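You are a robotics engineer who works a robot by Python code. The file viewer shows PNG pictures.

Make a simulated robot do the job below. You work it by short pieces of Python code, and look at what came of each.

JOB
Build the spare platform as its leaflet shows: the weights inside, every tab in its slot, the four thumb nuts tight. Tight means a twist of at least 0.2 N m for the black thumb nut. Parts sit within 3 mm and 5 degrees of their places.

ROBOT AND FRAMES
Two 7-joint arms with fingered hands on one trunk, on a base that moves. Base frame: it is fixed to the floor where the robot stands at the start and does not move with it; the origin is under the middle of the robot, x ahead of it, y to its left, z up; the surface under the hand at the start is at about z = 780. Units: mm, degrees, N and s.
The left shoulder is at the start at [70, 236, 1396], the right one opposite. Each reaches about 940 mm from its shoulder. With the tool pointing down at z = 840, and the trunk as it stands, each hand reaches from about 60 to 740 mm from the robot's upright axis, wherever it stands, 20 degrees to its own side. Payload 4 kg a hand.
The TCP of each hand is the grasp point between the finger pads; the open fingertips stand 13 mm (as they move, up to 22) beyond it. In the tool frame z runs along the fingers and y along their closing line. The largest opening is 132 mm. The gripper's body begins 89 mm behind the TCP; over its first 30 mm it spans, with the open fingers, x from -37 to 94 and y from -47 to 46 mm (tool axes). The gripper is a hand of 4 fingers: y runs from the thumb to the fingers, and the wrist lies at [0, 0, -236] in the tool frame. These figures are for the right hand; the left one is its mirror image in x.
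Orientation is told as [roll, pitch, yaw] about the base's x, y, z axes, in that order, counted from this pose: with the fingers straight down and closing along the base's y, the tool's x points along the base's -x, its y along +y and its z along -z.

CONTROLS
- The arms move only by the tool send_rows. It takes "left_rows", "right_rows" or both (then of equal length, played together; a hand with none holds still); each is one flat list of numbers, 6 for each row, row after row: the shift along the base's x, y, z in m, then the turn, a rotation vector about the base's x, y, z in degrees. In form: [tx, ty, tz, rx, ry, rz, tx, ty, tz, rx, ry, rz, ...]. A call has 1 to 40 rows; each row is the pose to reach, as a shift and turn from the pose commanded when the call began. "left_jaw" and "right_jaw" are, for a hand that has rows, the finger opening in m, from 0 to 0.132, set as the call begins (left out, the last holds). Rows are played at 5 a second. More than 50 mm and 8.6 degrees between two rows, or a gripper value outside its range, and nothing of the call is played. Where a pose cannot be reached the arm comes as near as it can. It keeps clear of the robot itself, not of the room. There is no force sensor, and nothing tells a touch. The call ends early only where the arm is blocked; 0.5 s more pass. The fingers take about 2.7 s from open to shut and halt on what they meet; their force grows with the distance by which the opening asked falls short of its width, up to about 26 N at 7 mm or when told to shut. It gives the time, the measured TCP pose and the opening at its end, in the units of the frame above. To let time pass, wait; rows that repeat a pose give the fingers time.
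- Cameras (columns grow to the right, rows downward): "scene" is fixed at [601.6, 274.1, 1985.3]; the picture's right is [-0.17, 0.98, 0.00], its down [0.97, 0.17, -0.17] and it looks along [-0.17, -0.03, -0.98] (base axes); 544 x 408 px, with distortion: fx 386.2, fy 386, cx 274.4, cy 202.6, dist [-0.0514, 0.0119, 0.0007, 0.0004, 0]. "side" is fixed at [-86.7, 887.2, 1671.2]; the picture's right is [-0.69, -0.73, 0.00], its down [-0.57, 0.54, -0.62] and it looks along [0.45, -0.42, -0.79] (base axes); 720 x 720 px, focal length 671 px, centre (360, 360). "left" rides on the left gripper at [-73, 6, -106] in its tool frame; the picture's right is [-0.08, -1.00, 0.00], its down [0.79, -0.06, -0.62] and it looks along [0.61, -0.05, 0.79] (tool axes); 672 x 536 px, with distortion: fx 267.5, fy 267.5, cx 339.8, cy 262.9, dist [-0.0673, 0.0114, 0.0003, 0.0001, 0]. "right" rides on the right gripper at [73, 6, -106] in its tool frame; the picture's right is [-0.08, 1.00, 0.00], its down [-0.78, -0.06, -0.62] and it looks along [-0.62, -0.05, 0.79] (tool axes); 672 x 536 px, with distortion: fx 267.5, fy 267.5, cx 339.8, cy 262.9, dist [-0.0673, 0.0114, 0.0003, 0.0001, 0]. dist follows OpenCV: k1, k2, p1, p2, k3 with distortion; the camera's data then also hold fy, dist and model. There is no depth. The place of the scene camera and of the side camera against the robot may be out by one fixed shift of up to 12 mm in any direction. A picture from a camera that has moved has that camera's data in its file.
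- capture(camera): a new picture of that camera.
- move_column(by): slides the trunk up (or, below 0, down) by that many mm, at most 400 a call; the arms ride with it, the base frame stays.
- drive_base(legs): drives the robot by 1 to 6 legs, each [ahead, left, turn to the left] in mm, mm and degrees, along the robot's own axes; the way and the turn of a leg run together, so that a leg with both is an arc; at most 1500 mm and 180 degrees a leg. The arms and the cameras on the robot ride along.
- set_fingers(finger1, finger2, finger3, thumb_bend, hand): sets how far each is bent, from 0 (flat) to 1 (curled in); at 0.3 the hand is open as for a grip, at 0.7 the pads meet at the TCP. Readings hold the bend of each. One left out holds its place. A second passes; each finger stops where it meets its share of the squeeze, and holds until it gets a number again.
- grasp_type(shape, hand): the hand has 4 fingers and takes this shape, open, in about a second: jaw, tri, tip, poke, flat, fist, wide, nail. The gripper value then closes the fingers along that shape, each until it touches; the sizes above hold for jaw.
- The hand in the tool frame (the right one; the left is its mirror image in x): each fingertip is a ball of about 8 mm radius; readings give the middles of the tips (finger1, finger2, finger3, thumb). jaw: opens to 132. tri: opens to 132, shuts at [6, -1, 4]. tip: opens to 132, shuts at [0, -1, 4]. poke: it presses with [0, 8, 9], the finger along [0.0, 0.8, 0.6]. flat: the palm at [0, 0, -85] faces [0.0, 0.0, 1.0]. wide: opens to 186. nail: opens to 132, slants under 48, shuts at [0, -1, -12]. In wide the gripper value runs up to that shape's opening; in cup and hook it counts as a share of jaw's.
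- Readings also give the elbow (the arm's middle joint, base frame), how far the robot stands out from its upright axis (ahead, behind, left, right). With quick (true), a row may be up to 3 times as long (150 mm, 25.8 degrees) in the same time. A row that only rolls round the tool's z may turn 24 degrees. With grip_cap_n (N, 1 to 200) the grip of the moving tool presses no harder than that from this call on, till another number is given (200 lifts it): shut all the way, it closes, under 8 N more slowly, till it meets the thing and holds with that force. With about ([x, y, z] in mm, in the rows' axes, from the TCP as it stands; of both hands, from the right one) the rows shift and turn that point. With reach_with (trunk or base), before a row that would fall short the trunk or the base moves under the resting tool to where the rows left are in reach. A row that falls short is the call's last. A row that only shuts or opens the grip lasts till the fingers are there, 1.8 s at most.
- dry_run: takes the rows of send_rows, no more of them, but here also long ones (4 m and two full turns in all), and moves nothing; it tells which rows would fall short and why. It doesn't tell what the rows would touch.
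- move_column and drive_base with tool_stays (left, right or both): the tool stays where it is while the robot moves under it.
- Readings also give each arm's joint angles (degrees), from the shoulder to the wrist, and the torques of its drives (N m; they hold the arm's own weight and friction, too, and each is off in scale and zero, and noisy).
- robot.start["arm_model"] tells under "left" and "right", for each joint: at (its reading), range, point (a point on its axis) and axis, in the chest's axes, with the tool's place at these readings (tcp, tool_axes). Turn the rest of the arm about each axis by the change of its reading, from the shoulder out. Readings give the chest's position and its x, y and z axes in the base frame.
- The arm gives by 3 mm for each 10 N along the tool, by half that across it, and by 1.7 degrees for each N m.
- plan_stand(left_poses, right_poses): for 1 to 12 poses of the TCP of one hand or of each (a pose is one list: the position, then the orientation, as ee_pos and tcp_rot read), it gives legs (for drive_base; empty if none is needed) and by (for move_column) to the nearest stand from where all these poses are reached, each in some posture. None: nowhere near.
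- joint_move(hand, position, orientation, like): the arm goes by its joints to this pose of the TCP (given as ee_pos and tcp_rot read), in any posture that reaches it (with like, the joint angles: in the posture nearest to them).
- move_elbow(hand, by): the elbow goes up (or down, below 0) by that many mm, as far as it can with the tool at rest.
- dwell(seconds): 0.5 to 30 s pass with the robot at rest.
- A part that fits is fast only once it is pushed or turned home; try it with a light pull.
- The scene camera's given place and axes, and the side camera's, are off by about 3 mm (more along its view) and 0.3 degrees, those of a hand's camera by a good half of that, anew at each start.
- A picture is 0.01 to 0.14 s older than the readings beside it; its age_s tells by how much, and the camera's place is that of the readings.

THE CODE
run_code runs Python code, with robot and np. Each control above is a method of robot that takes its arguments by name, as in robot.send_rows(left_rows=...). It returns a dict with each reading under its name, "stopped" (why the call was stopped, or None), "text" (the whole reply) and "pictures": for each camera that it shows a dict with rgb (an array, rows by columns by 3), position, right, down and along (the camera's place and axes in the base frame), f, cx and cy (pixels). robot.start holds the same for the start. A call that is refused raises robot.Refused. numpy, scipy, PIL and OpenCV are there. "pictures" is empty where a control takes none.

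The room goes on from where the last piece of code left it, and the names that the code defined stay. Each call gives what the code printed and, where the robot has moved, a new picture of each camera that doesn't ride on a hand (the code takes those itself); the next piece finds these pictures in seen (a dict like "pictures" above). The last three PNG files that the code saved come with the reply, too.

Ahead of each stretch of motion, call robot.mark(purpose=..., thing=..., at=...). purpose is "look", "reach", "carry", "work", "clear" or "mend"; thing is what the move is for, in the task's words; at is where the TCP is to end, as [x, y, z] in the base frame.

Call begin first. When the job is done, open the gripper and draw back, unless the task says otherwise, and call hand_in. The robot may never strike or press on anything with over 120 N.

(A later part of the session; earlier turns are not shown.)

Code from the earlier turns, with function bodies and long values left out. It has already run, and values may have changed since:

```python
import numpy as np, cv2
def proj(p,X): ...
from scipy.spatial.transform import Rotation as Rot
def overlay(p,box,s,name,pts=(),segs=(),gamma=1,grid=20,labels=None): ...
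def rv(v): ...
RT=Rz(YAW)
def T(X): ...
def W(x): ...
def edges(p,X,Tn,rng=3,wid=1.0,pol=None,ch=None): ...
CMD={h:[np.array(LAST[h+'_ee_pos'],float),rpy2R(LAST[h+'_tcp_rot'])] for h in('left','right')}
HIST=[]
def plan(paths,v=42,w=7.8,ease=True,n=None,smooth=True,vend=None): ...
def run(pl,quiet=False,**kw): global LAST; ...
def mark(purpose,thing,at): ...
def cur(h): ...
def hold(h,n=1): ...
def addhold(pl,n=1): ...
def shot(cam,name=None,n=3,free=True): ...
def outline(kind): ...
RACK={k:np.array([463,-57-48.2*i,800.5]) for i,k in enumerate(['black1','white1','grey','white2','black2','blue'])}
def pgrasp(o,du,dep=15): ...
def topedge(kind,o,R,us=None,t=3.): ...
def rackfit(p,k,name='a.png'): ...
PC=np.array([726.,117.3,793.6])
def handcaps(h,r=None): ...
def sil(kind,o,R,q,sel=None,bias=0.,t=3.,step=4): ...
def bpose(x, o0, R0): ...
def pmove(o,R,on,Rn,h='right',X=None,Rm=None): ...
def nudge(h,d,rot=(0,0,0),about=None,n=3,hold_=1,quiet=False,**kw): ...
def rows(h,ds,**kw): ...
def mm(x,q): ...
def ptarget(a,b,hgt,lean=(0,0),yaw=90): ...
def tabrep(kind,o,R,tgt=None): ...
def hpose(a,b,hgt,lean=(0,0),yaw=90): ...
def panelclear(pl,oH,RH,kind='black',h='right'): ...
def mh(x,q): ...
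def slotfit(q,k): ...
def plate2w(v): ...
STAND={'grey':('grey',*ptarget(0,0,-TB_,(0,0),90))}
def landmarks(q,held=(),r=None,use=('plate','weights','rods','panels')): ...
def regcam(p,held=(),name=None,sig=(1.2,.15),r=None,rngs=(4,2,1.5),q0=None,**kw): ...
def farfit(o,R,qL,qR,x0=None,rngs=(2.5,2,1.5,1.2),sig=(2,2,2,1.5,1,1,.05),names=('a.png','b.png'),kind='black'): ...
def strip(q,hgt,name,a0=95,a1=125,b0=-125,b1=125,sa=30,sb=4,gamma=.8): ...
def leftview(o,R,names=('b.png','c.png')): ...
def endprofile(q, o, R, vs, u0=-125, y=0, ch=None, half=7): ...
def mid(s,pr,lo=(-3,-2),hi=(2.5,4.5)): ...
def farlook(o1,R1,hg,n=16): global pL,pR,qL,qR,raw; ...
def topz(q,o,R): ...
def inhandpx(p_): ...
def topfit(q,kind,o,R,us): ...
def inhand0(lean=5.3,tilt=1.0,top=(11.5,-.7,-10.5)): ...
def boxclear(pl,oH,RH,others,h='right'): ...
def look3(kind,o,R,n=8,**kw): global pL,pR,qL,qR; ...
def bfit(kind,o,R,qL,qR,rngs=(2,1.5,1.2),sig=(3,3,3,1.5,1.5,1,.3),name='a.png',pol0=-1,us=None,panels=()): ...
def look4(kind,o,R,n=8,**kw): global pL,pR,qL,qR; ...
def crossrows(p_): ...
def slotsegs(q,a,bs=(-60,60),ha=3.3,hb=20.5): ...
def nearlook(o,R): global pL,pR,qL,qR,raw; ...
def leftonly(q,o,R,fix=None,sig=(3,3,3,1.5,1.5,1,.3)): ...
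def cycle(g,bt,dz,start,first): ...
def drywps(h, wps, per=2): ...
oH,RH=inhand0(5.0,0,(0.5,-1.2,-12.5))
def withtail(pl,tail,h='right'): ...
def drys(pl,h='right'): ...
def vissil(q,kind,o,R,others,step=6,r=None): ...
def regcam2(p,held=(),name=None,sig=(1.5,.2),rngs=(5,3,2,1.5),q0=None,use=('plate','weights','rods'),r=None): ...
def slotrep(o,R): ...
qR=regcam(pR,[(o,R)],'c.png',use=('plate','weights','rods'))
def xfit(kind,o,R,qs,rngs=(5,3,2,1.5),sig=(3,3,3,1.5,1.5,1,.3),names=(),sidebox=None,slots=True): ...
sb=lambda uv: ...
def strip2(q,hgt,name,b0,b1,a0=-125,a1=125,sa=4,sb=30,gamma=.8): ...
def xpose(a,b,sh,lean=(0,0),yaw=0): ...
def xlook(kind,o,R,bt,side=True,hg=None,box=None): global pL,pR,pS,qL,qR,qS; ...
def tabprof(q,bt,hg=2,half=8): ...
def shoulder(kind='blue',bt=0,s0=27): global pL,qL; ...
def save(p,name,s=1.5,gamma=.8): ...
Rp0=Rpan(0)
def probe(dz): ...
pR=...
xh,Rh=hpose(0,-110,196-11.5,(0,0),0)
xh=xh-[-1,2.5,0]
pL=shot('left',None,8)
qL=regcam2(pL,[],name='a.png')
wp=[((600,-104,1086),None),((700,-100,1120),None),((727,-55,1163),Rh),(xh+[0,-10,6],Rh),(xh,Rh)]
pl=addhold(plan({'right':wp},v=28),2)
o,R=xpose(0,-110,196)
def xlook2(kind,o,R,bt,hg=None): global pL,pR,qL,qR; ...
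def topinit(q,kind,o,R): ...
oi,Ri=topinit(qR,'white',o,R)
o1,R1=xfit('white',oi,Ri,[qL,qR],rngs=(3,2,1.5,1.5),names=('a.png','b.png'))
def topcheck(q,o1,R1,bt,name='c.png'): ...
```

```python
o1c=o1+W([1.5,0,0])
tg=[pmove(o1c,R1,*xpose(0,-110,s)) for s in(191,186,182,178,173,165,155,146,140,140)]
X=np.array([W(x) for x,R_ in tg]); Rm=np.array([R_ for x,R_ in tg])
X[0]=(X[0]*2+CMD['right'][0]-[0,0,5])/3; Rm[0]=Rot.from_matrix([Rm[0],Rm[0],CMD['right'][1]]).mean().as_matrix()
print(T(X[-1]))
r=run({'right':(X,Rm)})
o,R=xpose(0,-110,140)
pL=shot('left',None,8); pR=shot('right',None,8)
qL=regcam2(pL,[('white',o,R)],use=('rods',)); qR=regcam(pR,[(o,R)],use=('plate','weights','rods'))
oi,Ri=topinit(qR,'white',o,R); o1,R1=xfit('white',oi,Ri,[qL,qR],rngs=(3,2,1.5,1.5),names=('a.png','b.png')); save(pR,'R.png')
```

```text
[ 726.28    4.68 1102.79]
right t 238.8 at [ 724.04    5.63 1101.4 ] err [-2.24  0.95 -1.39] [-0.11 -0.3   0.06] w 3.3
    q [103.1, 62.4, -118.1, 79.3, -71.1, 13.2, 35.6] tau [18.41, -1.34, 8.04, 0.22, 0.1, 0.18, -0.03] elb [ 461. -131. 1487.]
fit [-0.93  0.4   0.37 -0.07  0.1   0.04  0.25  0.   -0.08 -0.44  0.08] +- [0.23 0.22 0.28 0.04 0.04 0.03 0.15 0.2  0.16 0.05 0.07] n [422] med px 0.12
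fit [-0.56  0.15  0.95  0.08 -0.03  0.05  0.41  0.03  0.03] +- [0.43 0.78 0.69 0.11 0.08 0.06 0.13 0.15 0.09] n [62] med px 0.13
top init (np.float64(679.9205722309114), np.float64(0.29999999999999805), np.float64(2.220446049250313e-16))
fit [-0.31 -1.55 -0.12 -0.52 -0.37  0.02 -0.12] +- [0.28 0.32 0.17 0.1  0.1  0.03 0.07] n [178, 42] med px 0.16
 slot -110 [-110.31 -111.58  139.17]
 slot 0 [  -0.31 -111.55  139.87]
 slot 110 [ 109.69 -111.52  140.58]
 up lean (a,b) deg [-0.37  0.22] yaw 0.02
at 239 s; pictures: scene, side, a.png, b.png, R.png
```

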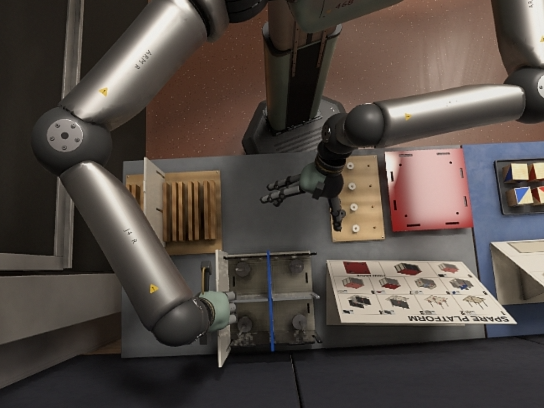

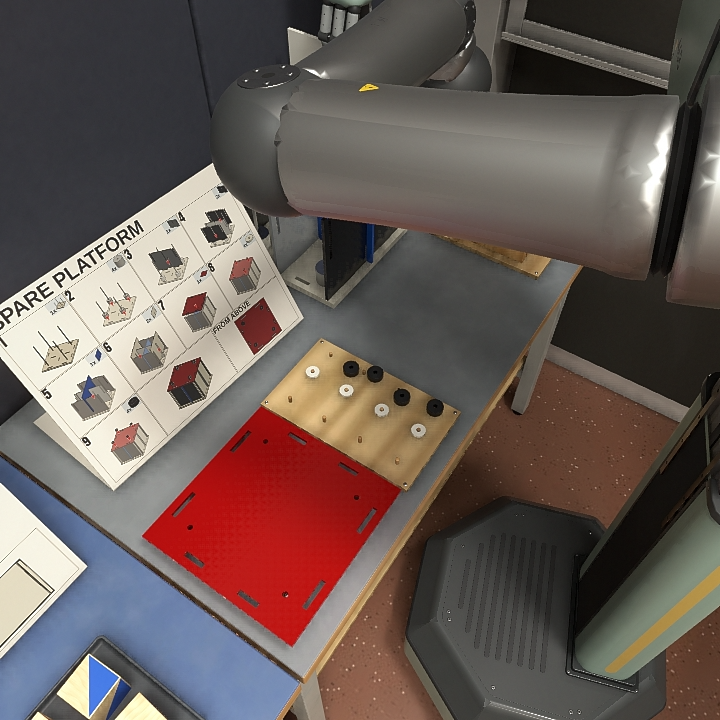

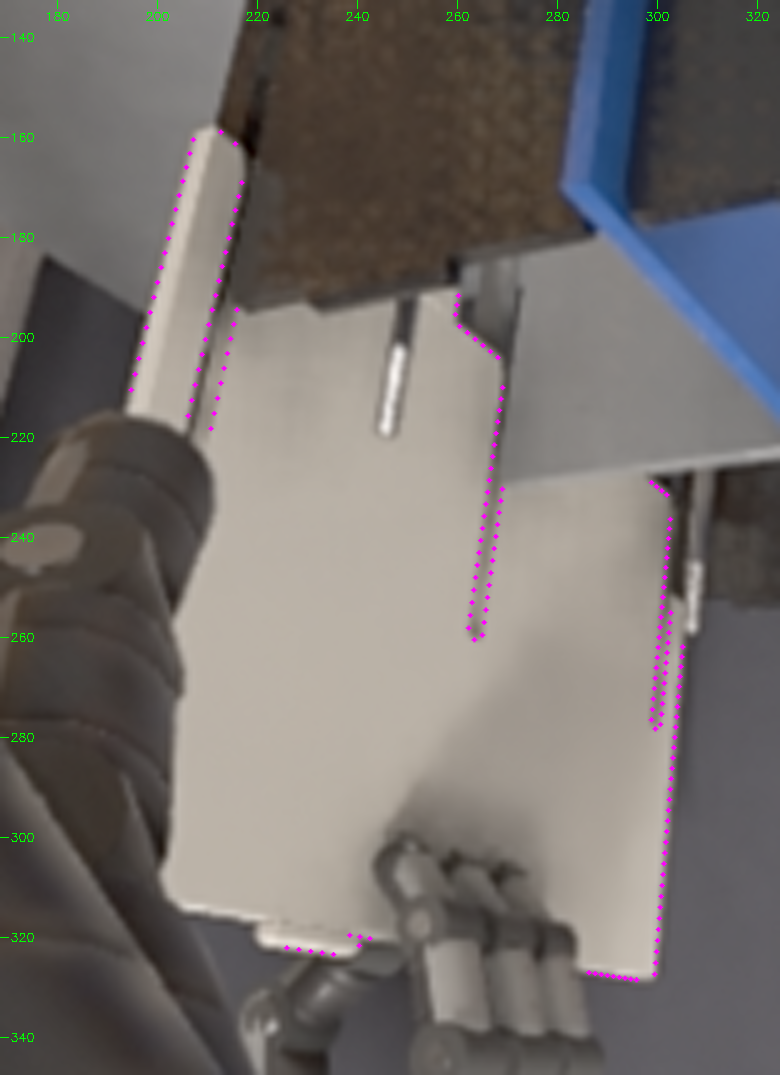

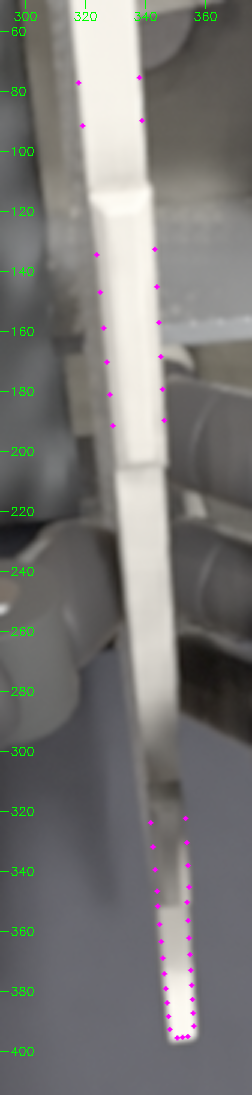

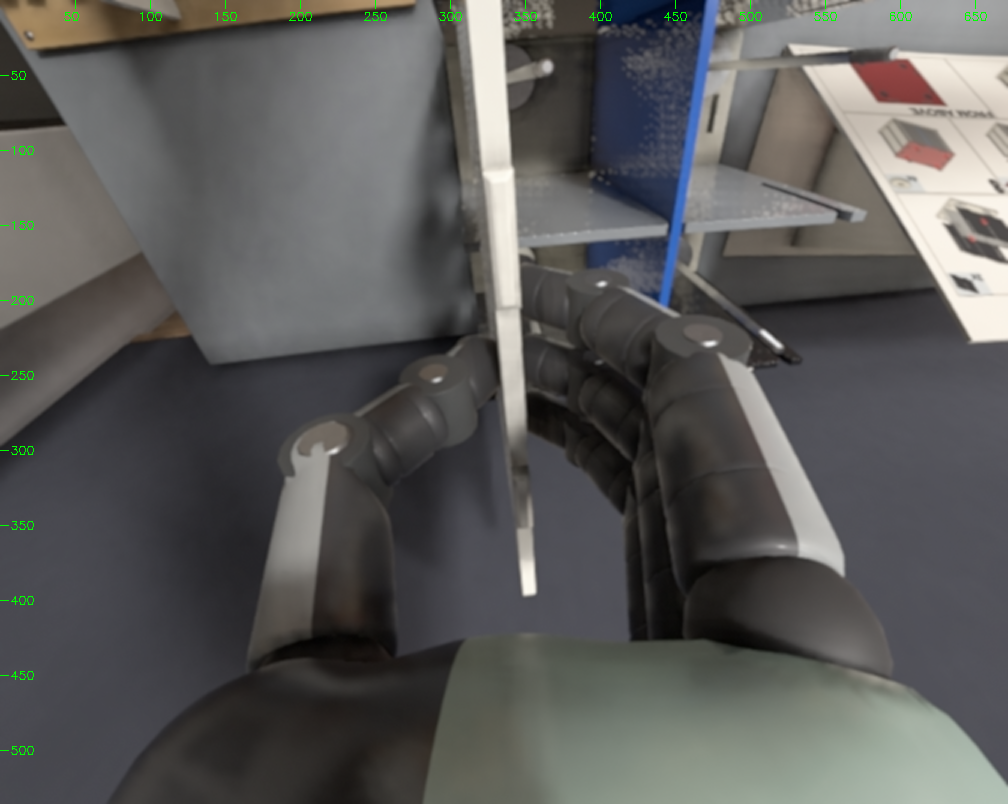

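```python
r=rows('right',[(0.3,.4,-5),(.6,.9,-15),(.7,1.1,-27),(.7,1.1,-38),(.7,1.1,-45),(.7,1.1,-50),(.7,1.1,-54),(.7,1.1,-58),(.7,1.1,-62),(.7,1.1,-62)])
o,R=xpose(0,-110,78)
pL=shot('left',None,8); pR=shot('right',None,8)
qL=regcam2(pL,[('white',o,R)],use=('rods',)); qR=regcam(pR,[(o,R)],use=('plate','weights','rods'))
oi,Ri=topinit(qR,'white',o,R); o1,R1=xfit('white',oi,Ri,[qL,qR],rngs=(3,2,1.5,1.5),names=('a.png','b.png'))
```

```text
right t 241.2 at [ 725.81    8.   1038.8 ] err [-1.18  2.22 -1.99] [-0.11 -0.3   0.06] w 3.8
    q [95.6, 60.1, -119.8, 76.2, -62.4, 12.7, 36.1] tau [18.99, 0.52, 7.56, 0.1, 0.12, 0.11, 0.01] elb [ 474. -117. 1465.]
fit [-1.    0.3   0.36 -0.05  0.1   0.04  0.25  0.   -0.09 -0.44  0.08] +- [0.23 0.22 0.28 0.04 0.04 0.03 0.15 0.2  0.16 0.05 0.07] n [412] med px 0.12
fit [-1.02 -0.37 -0.54  0.06 -0.04  0.01  0.29  0.07  0.03] +- [0.3  0.75 1.12 0.13 0.06 0.05 0.15 0.16 0.06] n [41] med px 0.11
top init (np.float64(698.0471680852509), np.float64(-1.7763568394002505e-15), np.float64(0.30000000000000027))
fit [-0.33  0.49 -1.52  0.07 -0.09 -0.15 -0.2 ] +- [0.25 0.38 0.12 0.12 0.07 0.03 0.08] n [127, 43] med px 0.09
 slot -110 [-110.34 -109.81   76.31]
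 slot 0 [  -0.34 -109.51   76.48]
 slot 110 [ 109.66 -109.22   76.65]
 up lean (a,b) deg [-0.09 -0.07] yaw 0.15
at 241 s; pictures: scene, side, a.png, b.png
```

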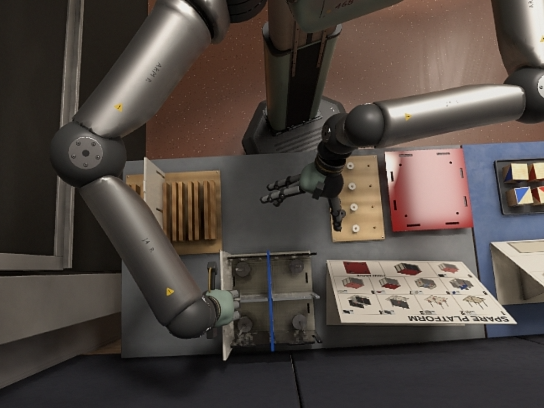

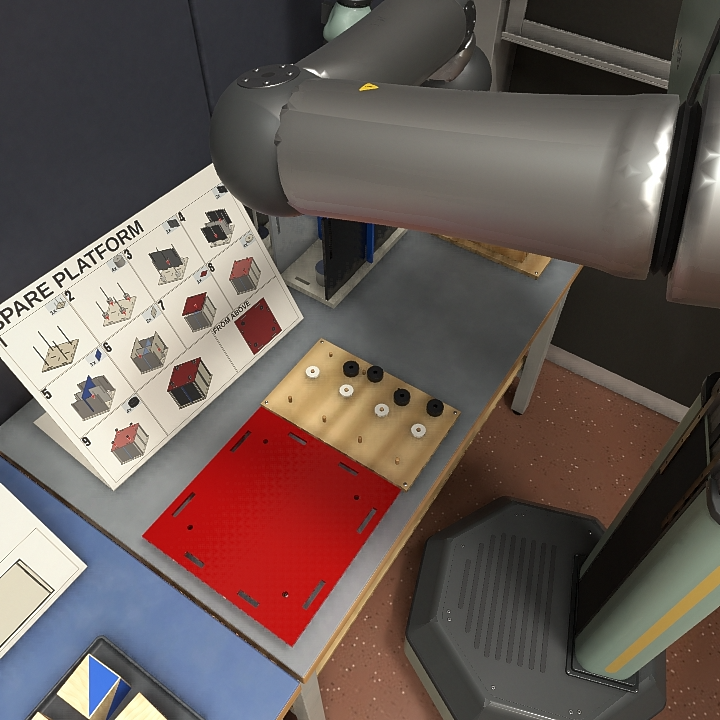

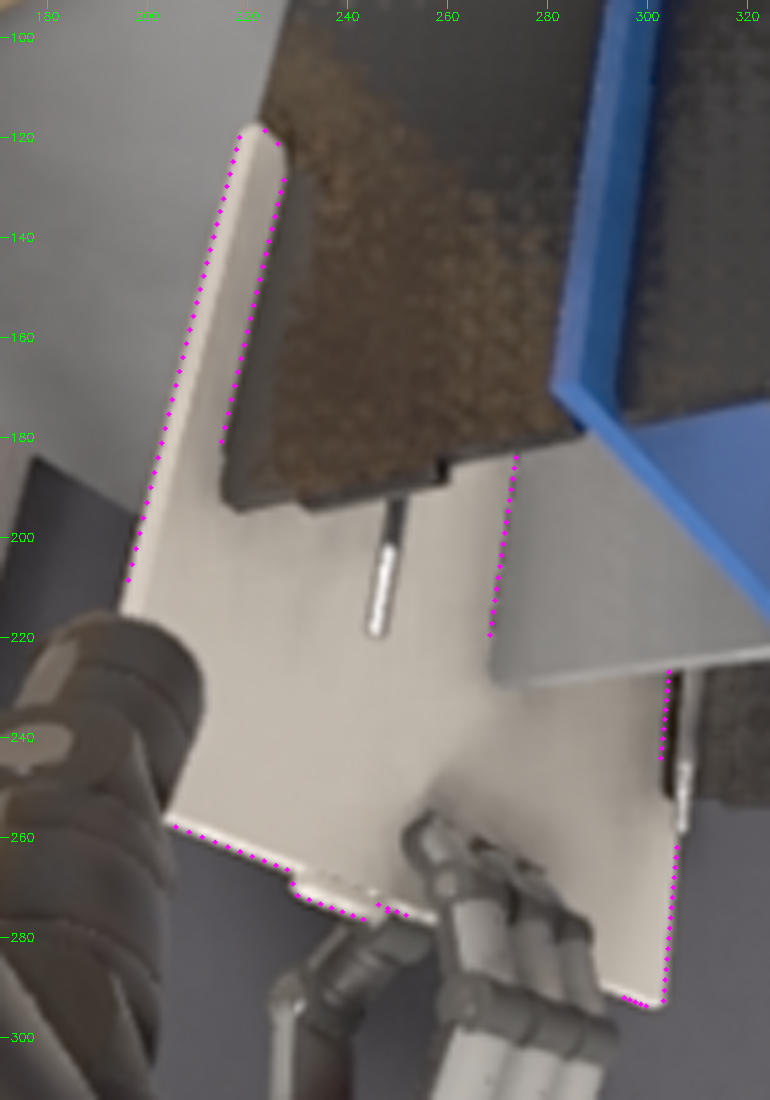

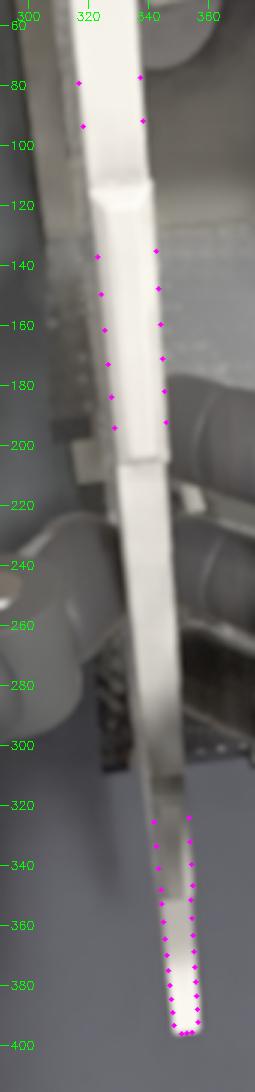

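```python
r=rows('right',[(0,-.1,-5),(0,-.2,-15),(0,-.3,-27),(0,-.3,-37),(0,-.3,-44),(0,-.3,-48),(0,-.3,-48)])
print(shoulder('white',-110,30))
r=run(hold('right',3),right_jaw=0.006)
print(shoulder('white',-110,30))
pL=shot('left',None,8); q=dict(qL); q['rgb']=pL['rgb']
o,R=xpose(0,-110,0); P=outline('white'); X=o+np.c_[P[:,0],0*P[:,0]+3,P[:,1]]@R.T
overlay(pL,(190,40,330,280),5,'a.png',pts=proj(q,X[(P[:,1]>100)|(P[:,0]<-120)]),gamma=.6)
```

```text
right t 242.6 at [725.46   7.36 991.8 ] err [-1.53  1.88 -0.99] [-0.01 -0.1   0.06] w 3.8
    q [89.0, 57.5, -119.5, 71.7, -56.9, 13.0, 35.6] tau [18.25, 1.61, 6.89, -0.65, 0.2, 0.13, -0.09] elb [ 478. -108. 1438.]
(np.float64(184.0), np.float64(30.0))
right t 243.4 at [725.04   7.76 991.8 ] err [-1.95  2.29 -0.99] [-0.11 -0.1   0.06] w 5.6
    q [88.9, 57.4, -119.5, 71.7, -57.0, 12.9, 35.6] tau [17.06, 1.85, 6.09, 0.41, -0.01, 0.09, 0.0] elb [ 480. -109. 1440.]
(np.float64(159.4433559717761), np.float64(0.5))
at 244 s; pictures: scene, side, a.png
```

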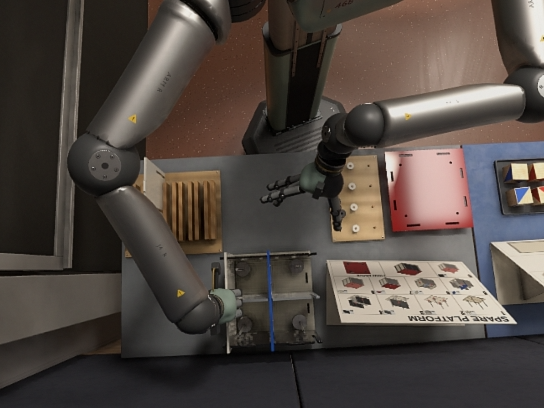

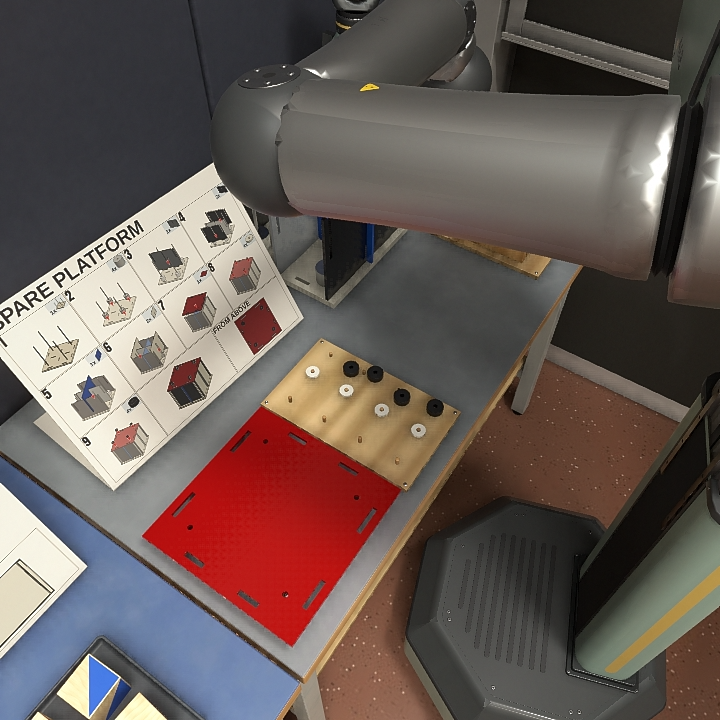

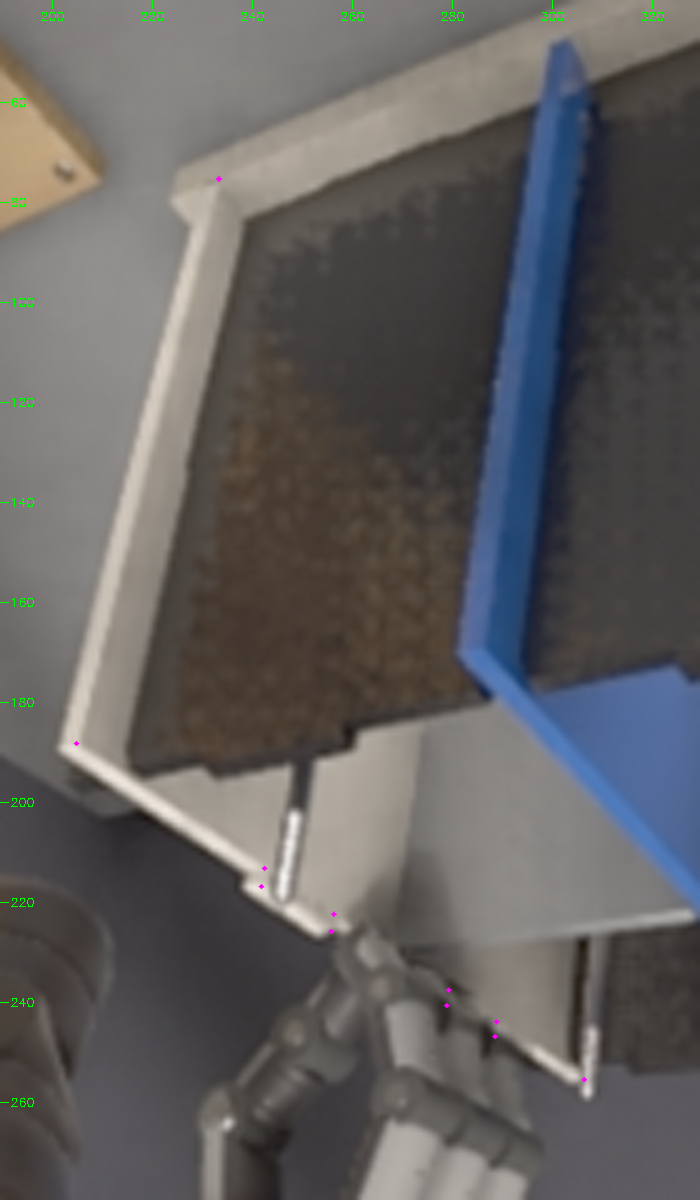

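```python
STAND['whiteR']=('white',*xpose(0,-110,0))
c=cur('right'); g=pgrasp(RACK['white2']+[0,1.3,0],0,17)+[1.5,-2.5,0.7]
go=[(c+[0,-2,22],None),((690,-45,1028),Rp0),((580,-160,1030),None),((480,-199,1022),None),(g+[0,0,38],None)]
pl=addhold(plan({'right':go}),1)
tail=[(np.array(x,float),Rp0) for x in[g,g+[0,0,56],(600,-195,1045),(705,-150,1085),(728,-70,1180),(726,20,1192),(726,225,1192),(726,225,1158),(726,225,990)]]
s=drys(withtail(pl,tail)); print(s)
if s.startswith('every'):
    mark('reach','white panel',g)
    r=run(pl,right_jaw=0.016)
    pR=shot('right',None,6); x=rackfit(pR,'white2')
```

```text
every row is in reach
right t 246.3 at [ 464.43 -199.55 1009.8 ] err [-0.07  2.06  1.01] [ 0.  -0.3  0.2] w 16.8
    q [95.8, 112.1, -118.7, 105.4, -66.9, -4.4, 10.9] tau [0.88, -0.21, 7.93, 2.28, -0.09, 0.22, -0.04] elb [ 203. -260. 1435.]
rack fit [1.59 0.06 3.04] 297.5567399558753
at 246 s; pictures: scene, side, a.png
```

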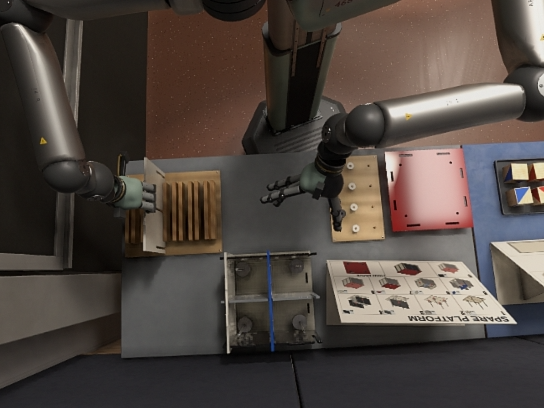

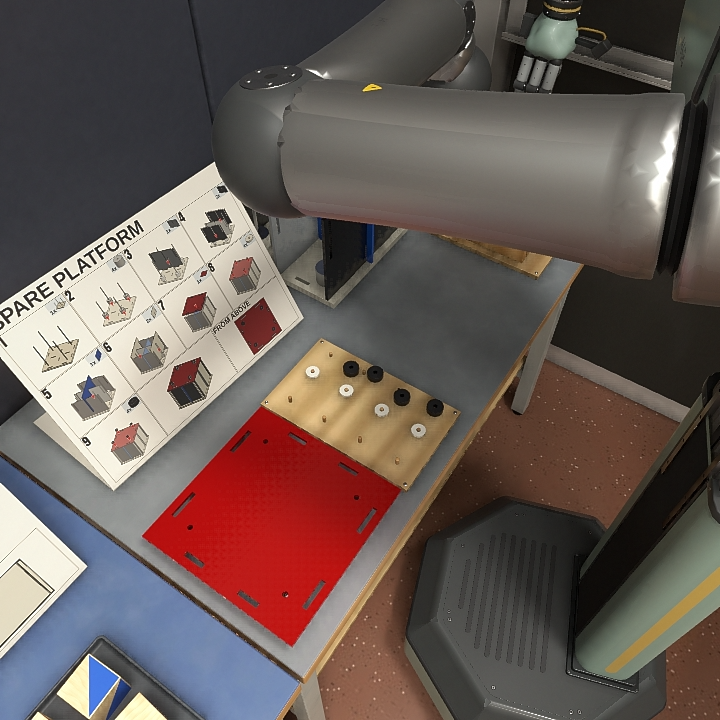

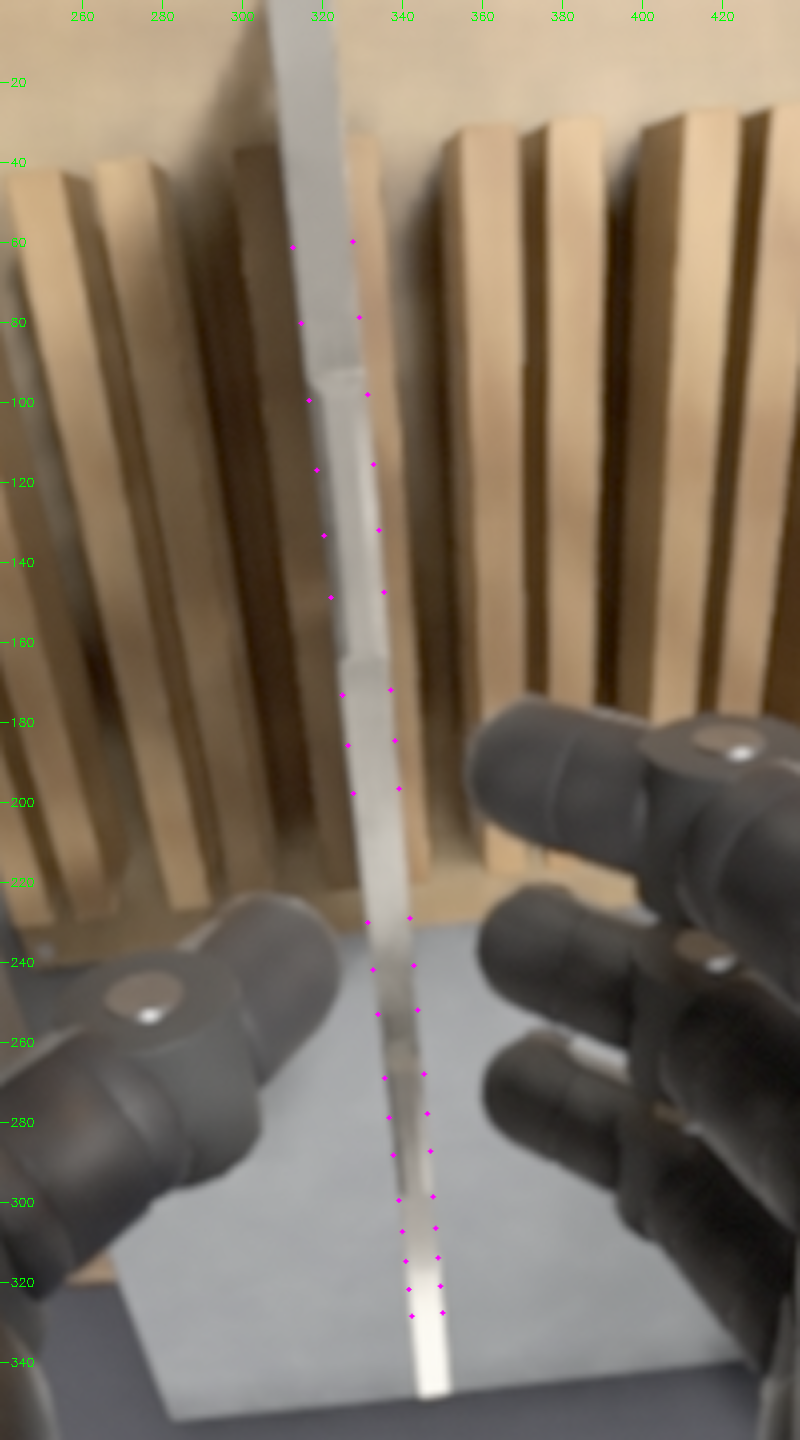

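```python
g1=g+[-.7,.3,-.8]
pl=addhold(plan({'right':[(g1+[0,0,24],None),(g1,None)]},v=16,n=4),1)
r=run(pl)
pR=shot('right',None,6); x=rackfit(pR,'white2')
db=float(np.clip((RACK['white2'][1]+x[0]+1.07)-T(pR['tcp'])[1],-1.5,1.5)); print('db',db)
r=rows('right',[(0,db/2,0),(0,db,0),(0,db,0),(0,db,0)],right_jaw=0.0)
gr=T(r['right_ee_pos']); print(r['right_fingertips'])
if r['right_gripper_width']>0.8:
    mark('carry','white panel',(726,228,992))
    r=rows('right',[(0,0,3),(0,0,9),(0,0,19),(0,0,32),(0,0,46),(0,0,56)])
    pR=shot('right',None,6); save(pR,'R.png')
```

```text
right t 247.5 at [ 461.55 -198.69  968.9 ] err [-2.25  2.62 -1.09] [ 0.  -0.3  0.2] w 16.8
    q [94.6, 108.4, -126.6, 102.3, -57.5, -4.2, 10.8] tau [1.87, 0.82, 6.64, 2.44, 0.15, 0.03, 0.01] elb [ 221. -257. 1436.]
rack fit [1.4  0.07 2.97] 334.42624690475276
db -0.9353898549877044
right t 249.5 at [ 462.38 -200.01  968.5 ] err [-1.42  2.24 -1.49] [ 0.  -0.3  0.1] w 2.8
    q [94.5, 108.3, -126.7, 101.9, -57.4, -4.0, 10.6] tau [2.04, -0.35, 7.7, 2.35, 0.22, 0.05, -0.01] elb [ 224. -259. 1434.]
[[23.4, 8.4, 5.4], [0.3, 8.9, 4.6], [-23.6, 9.1, 4.9], [-0.3, -9.2, 2.9]]
right t 251.1 at [ 463.06 -200.16 1025.4 ] err [-0.74  2.09 -0.59] [ 0.  -0.4  0.2] w 2.7
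    q [95.6, 113.4, -115.0, 106.9, -70.3, -4.1, 11.4] tau [1.04, -0.76, 7.93, 2.61, 0.17, 0.2, -0.03] elb [ 193. -260. 1433.]
at 251 s; pictures: scene, side, a.png, R.png
```

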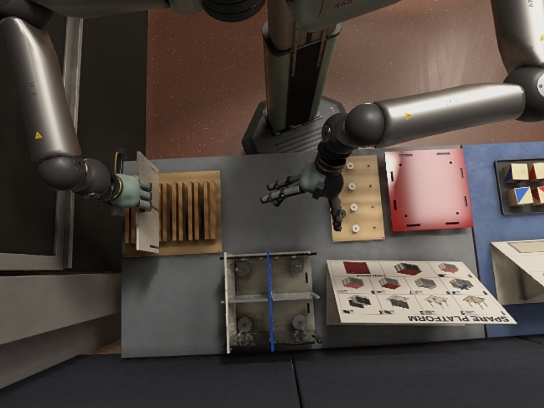

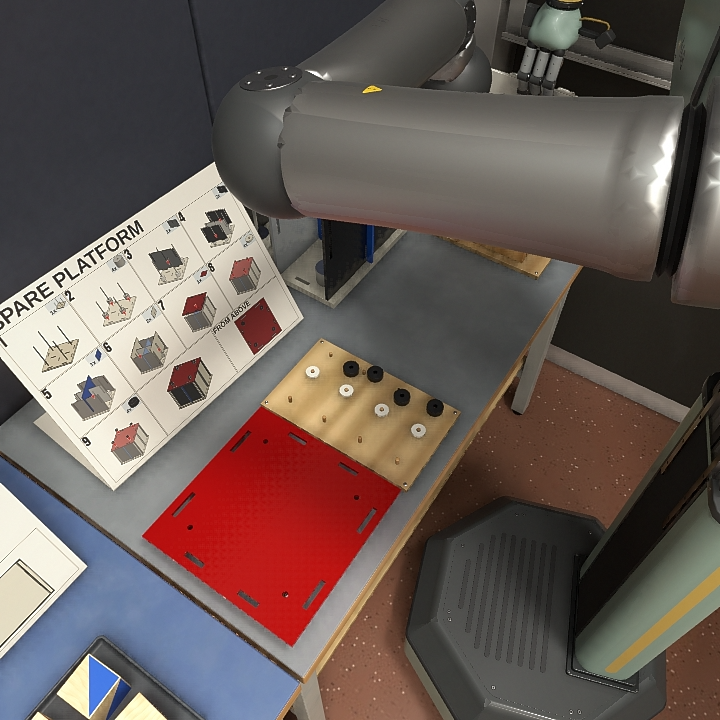

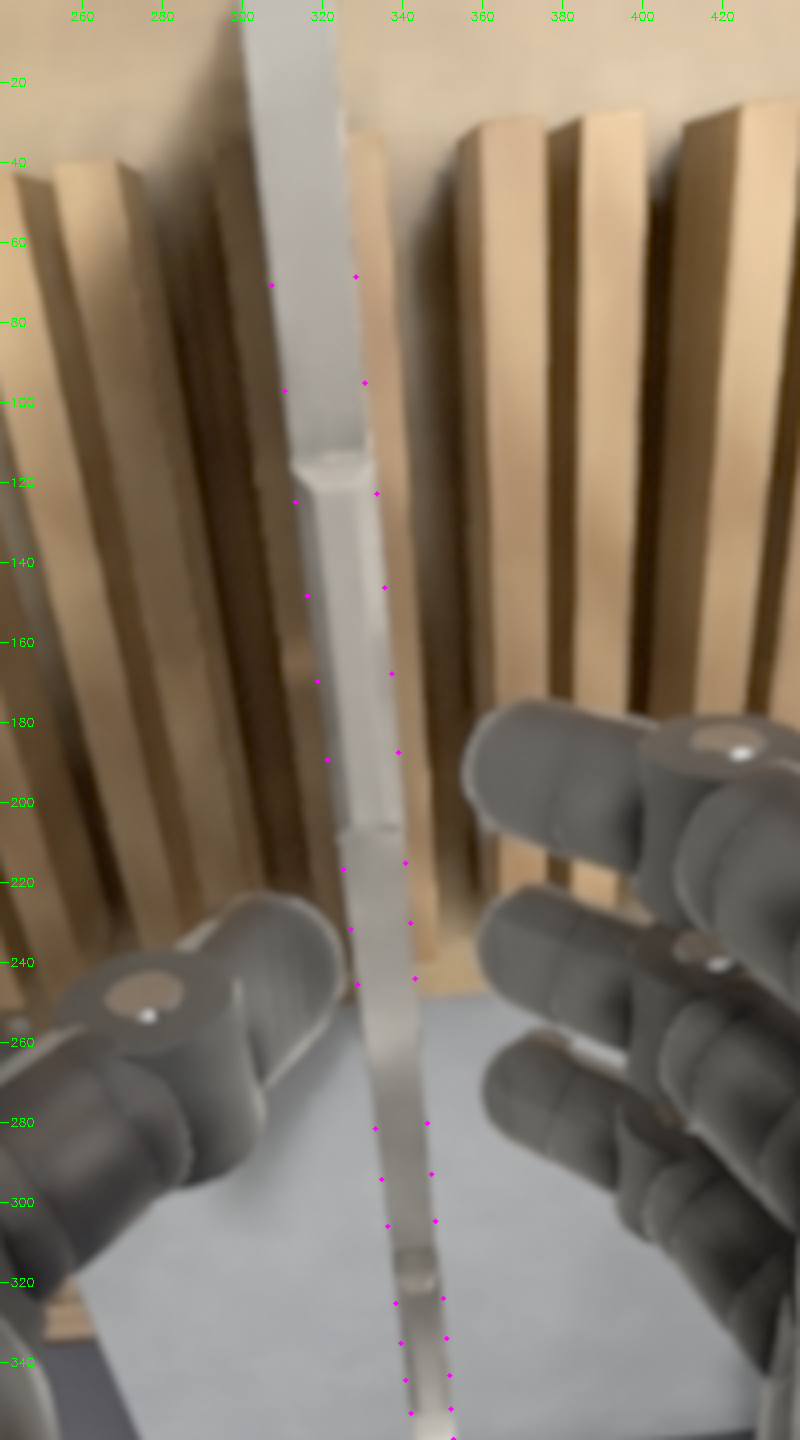

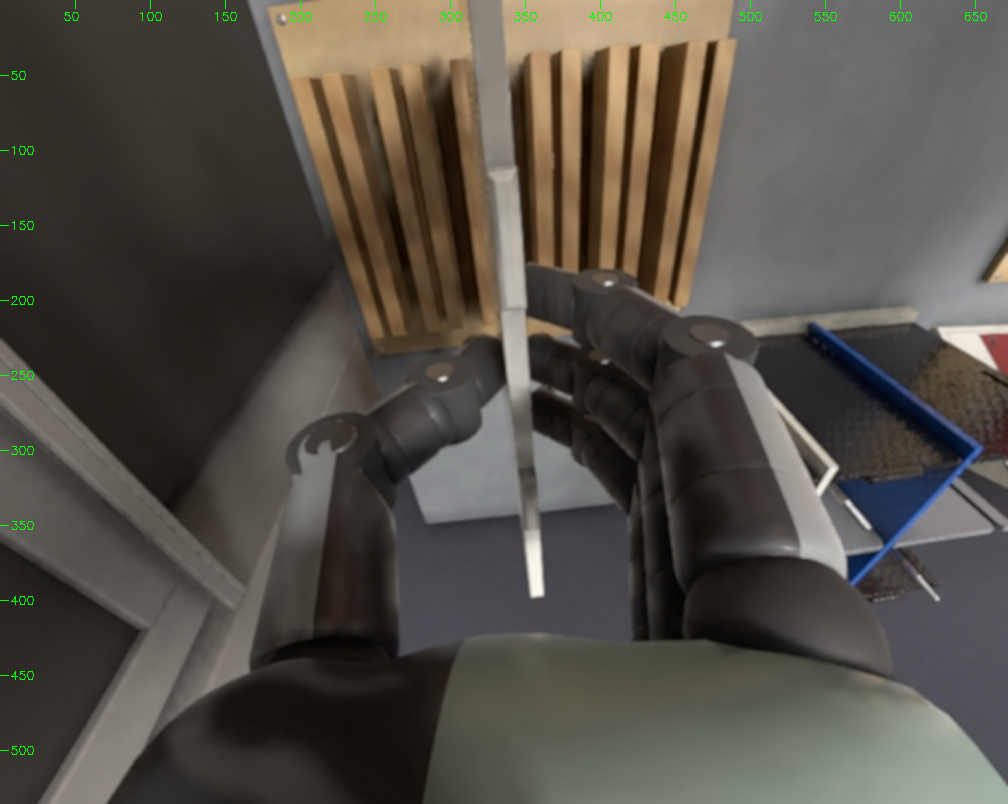

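```python
Rw=[c['right'][1] for r_,c in HIST if abs(r_['time']-243.4)<.05][0]
oH=np.array([-1.3,-15.1,168.0])
xh=np.array([727.4,223.6,793.6+196+168.7])
wp=[((600,-195,1045),None),((705,-150,1085),None),((730,-72,1172),Rw),((729,10,1185),Rw),((728,195,1185),Rw),(xh+[0,-2,14],Rw),(xh,Rw)]
pl=addhold(plan({'right':wp},v=30),2)
print(len(pl['right'][0]),drys(withtail(pl,[(xh-[0,0,168],Rw)])))
boxclear(pl,oH,RH,[(o,R) for k,o,R in STAND.values()]); panelclear(pl,oH,RH)
print([ (np.round(T(a)),np.round(T(b)),r_) for a,b,r_ in handcaps('left')])
print(np.round(T(pl['right'][0])))
```

```text
28 every row is in reach
panel gaps [194, 195, 195, 193, 189, 184, 177, 169, 158, 140, 121, 104, 86, 63, 38, 21, 20, 20, 20, 20, 20, 20, 20, 17, 3, -3, -3, -3]
rod gap, max a, max b, min b, min z [(240, 601, -203, -207, 846), (238, 623, -205, -208, 848), (237, 652, -204, -208, 851), (234, 680, -202, -205, 856), (231, 708, -198, -202, 861), (226, 736, -193, -197, 867), (219, 764, -187, -190, 874), (211, 790, -178, -182, 881), (200, 815, -167, -170, 891), (182, 832, -149, -153, 906), (164, 839, -131, -133, 927), (147, 845, -115, -116, 950), (128, 850, -96, -99, 972), (105, 856, -73, -78, 990), (77, 859, -45, -50, 998), (49, 857, -17, -22, 1002), (21, 856, 12, 7, 1004), (3, 856, 41, 36, 1004), (25, 856, 70, 65, 1004), (53, 856, 99, 94, 1004), (64, 856, 128, 122, 1004), (36, 855, 157, 151, 1004), (8, 855, 185, 180, 1004), (8, 855, 214, 209, 1001), (20, 854, 226, 221, 987), (21, 854, 227, 222, 978), (21, 854, 227, 222, 978), (21, 854, 227, 222, 978)]
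[(array([ 460.,  131., 1091.]), array([ 458.,  146., 1103.]), 11), (array([ 458.,  146., 1103.]), array([ 455.,  172., 1123.]), 14), (array([ 455.,  172., 1123.]), array([ 452.,  213., 1151.]), 15), (array([ 499.,  145., 1092.]), array([ 488.,  148., 1107.]), 11), (array([ 488.,  148., 1107.]), array([ 476.,  165., 1133.]), 14), (array([ 476.,  165., 1133.]), array([ 470.,  205., 1165.]), 15), (array([ 494.,  115., 1119.]), array([ 492.,  130., 1129.]), 11), (array([ 492.,  130., 1129.]), array([ 489.,  156., 1149.]), 14), (array([ 489.,  156., 1149.]), array([ 486.,  197., 1177.]), 15), (array([ 561.,  281., 1091.]), array([ 551.,  285., 1107.]), 11), (array([ 551.,  285., 1107.]), array([ 535.,  289., 1130.]), 14), (array([ 535.,  289., 1130.]), array([ 497.,  267., 1167.]), 15)]
[[ 475. -203. 1026.]
 [ 497. -204. 1028.]
 [ 526. -204. 1031.]
 [ 554. -202. 1036.]
 [ 582. -198. 1041.]
 [ 610. -193. 1047.]
 [ 637. -187. 1054.]
 [ 664. -178. 1062.]
 [ 688. -167. 1071.]
 [ 705. -149. 1086.]
 [ 713. -131. 1107.]
 [ 718. -115. 1130.]
 [ 723.  -98. 1153.]
 [ 729.  -76. 1171.]
 [ 732.  -48. 1178.]
 [ 731.  -20. 1183.]
 [ 729.    9. 1185.]
 [ 729.   38. 1185.]
 [ 729.   67. 1185.]
 [ 729.   95. 1185.]
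 [ 729.  124. 1185.]
 [ 728.  153. 1185.]
 [ 728.  182. 1185.]
 [ 728.  210. 1181.]
 [ 727.  223. 1168.]
 [ 727.  224. 1158.]
 [ 727.  224. 1158.]
 [ 727.  224. 1158.]]
at 251 s; pictures: scene, side
```

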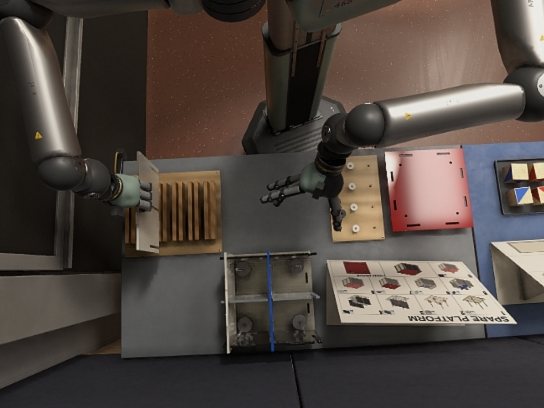

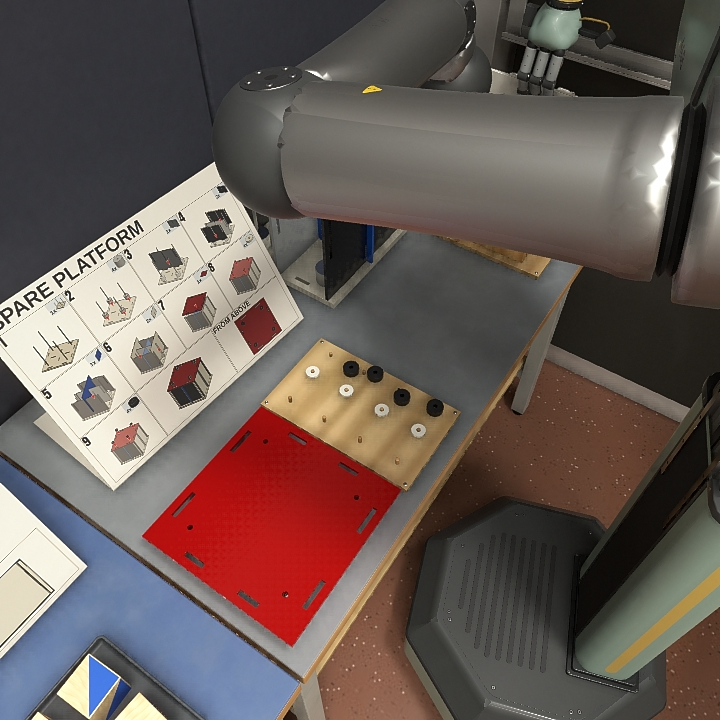

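```python
r=run(pl)
o,R=xpose(0,110,196)
def xl(kind,o,R):
    global pL,pR,qL,qR
    pL=shot('left',None,8); pR=shot('right',None,8)
    qL=regcam2(pL,[(kind,o,R)],use=('rods',)); qR=regcam(pR,[(o,R)],use=('plate','weights','rods'))
    oi,Ri=topinit(qR,kind,o,R); return xfit(kind,oi,Ri,[qL,qR],rngs=(4,3,2,1.5,1.5),names=('a.png','b.png'))
o1,R1=xl('white',o,R); topcheck(qR,o1,R1,110)
```

```text
right t 256.8 at [ 727.45  226.46 1157.9 ] err [ 0.05  2.86 -0.4 ] [ 0.09  0.   -0.04] w 2.7
    q [106.6, 38.4, -117.0, 80.6, -70.3, 18.0, 61.0] tau [22.82, 0.32, 8.84, -0.77, 0.37, 0.13, 0.0] elb [ 521.   -4. 1529.]
fit [-0.78  0.09  0.52  0.01  0.13  0.07  0.25  0.   -0.02 -0.43  0.04] +- [0.23 0.2  0.26 0.04 0.04 0.03 0.15 0.2  0.17 0.05 0.08] n [449] med px 0.12
fit [-0.2  -0.56 -0.76  0.08 -0.05 -0.08  0.25  0.03  0.06] +- [0.55 0.65 0.73 0.09 0.08 0.06 0.15 0.11 0.08] n [138] med px 0.16
top init (np.float64(676.2670577321923), np.float64(-1.7763568394002505e-15), np.float64(1.2000000000000002))
fit [-3.57  1.39  0.58  0.45  0.35  0.23 -1.75] +- [0.7  0.13 0.3  0.05 0.11 0.02 0.33] n [168, 41] med px 0.11
 slot -110 [-113.56  108.57  197.24]
 slot 0 [ -3.6  111.31 196.58]
 slot 110 [106.37 114.05 195.91]
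 up lean (a,b) deg [ 0.36 -0.44] yaw 1.43
at 257 s; pictures: scene, side, a.png, c.png, b.png
```

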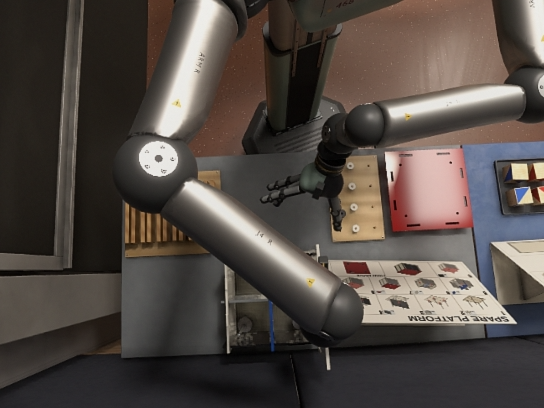

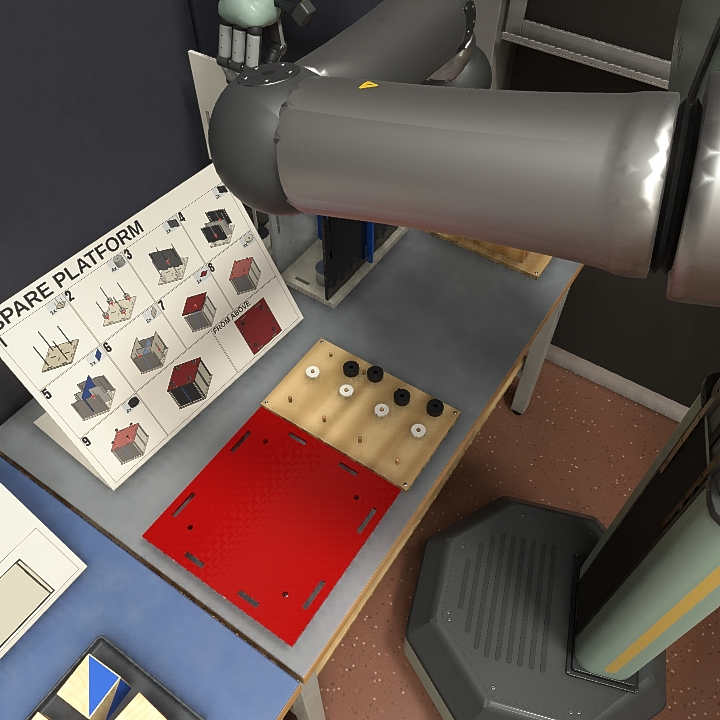

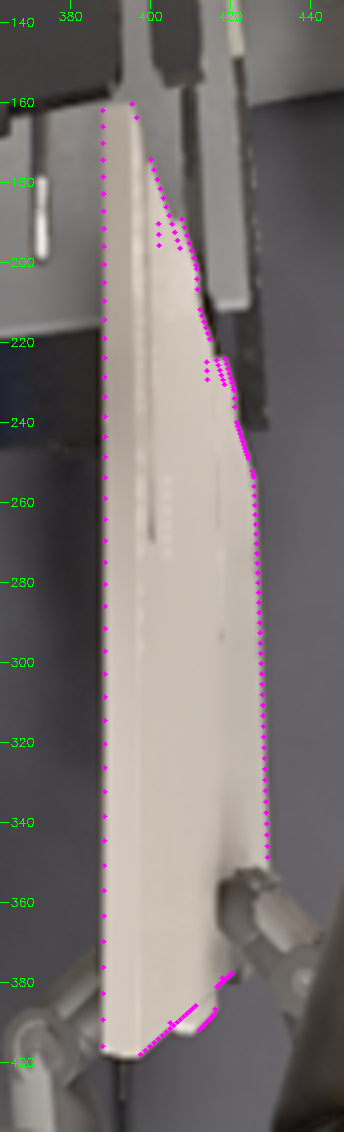

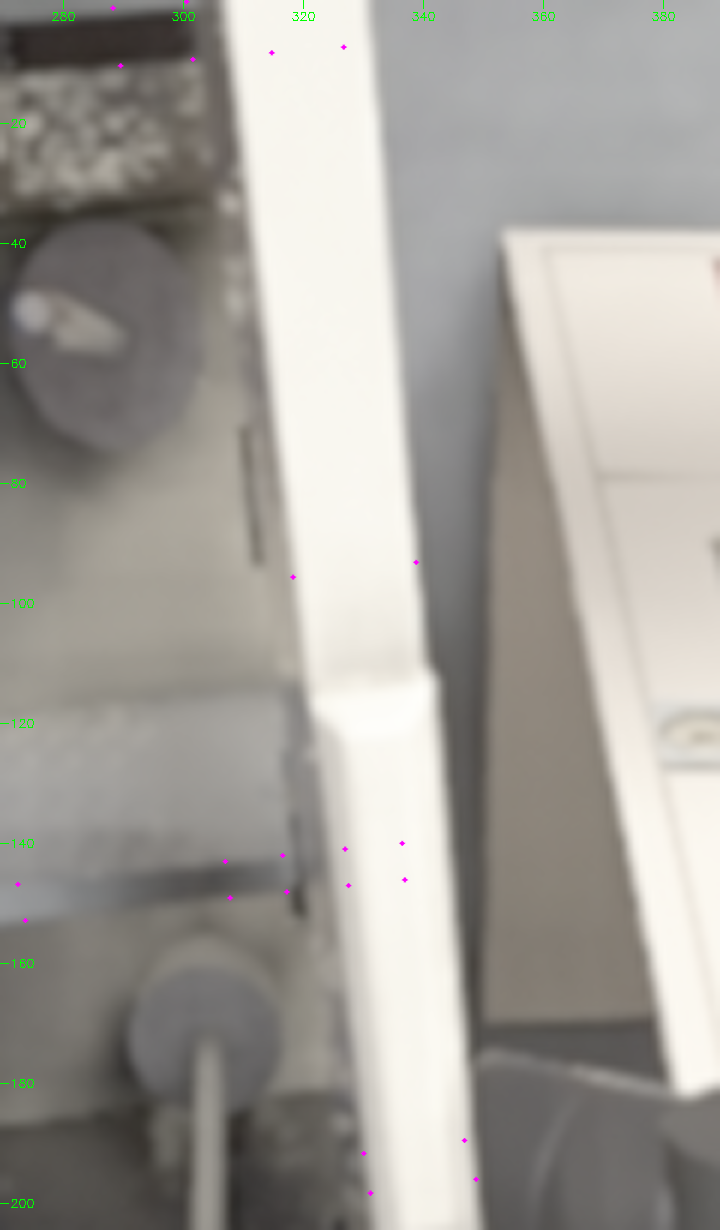

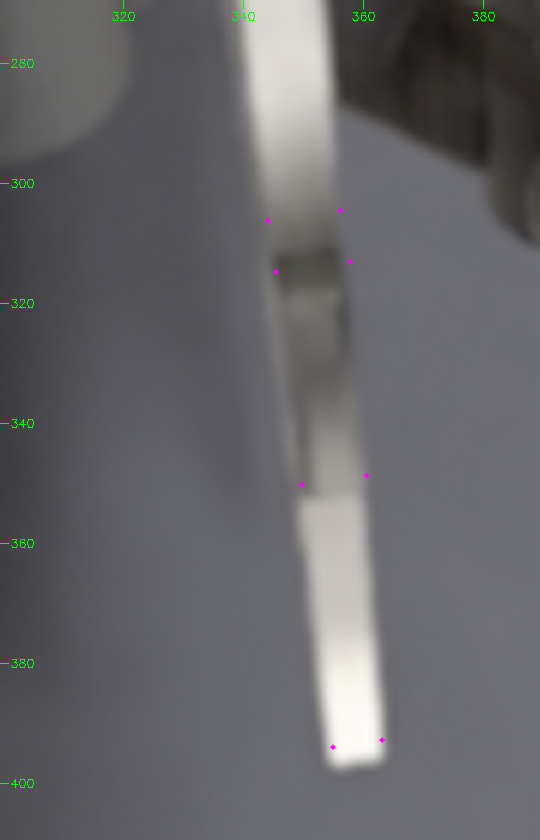

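```python
oi,Ri=topinit(qR,'white',o+W([2.2,1,0]),R)
o1,R1=xfit('white',oi,Ri,[qL,qR],rngs=(3,2,1.5,1.5),sig=(.3,3,2,1.5,.3,1,.05),names=('a.png','b.png')); topcheck(qR,o1,R1,110)
print(proj(qR,o1+np.array([[-60,0,182],[125,0,182]])@R1.T))
overlay(pL,(360,130,450,280),8,'a.png',pts=proj(qL,sil('white',o1,R1,qL)[0]),gamma=.7)
```

```text
top init (np.float64(700.0), np.float64(0.29999999999999805), np.float64(1.2000000000000002))
fit [-2.65 -0.14 -0.76 -0.04  0.09  0.22 -0.03] +- [0.4  0.08 0.18 0.03 0.1  0.03 0.07] n [162, 41] med px 0.17
 slot -110 [-110.41  108.09  195.39]
 slot 0 [ -0.45 110.81 195.24]
 slot 110 [109.52 113.53 195.08]
 up lean (a,b) deg [ 0.09 -0.26] yaw 1.42
[[329.29 102.5 ]
 [359.09 393.86]]
at 257 s; pictures: c.png, b.png, a.png
```

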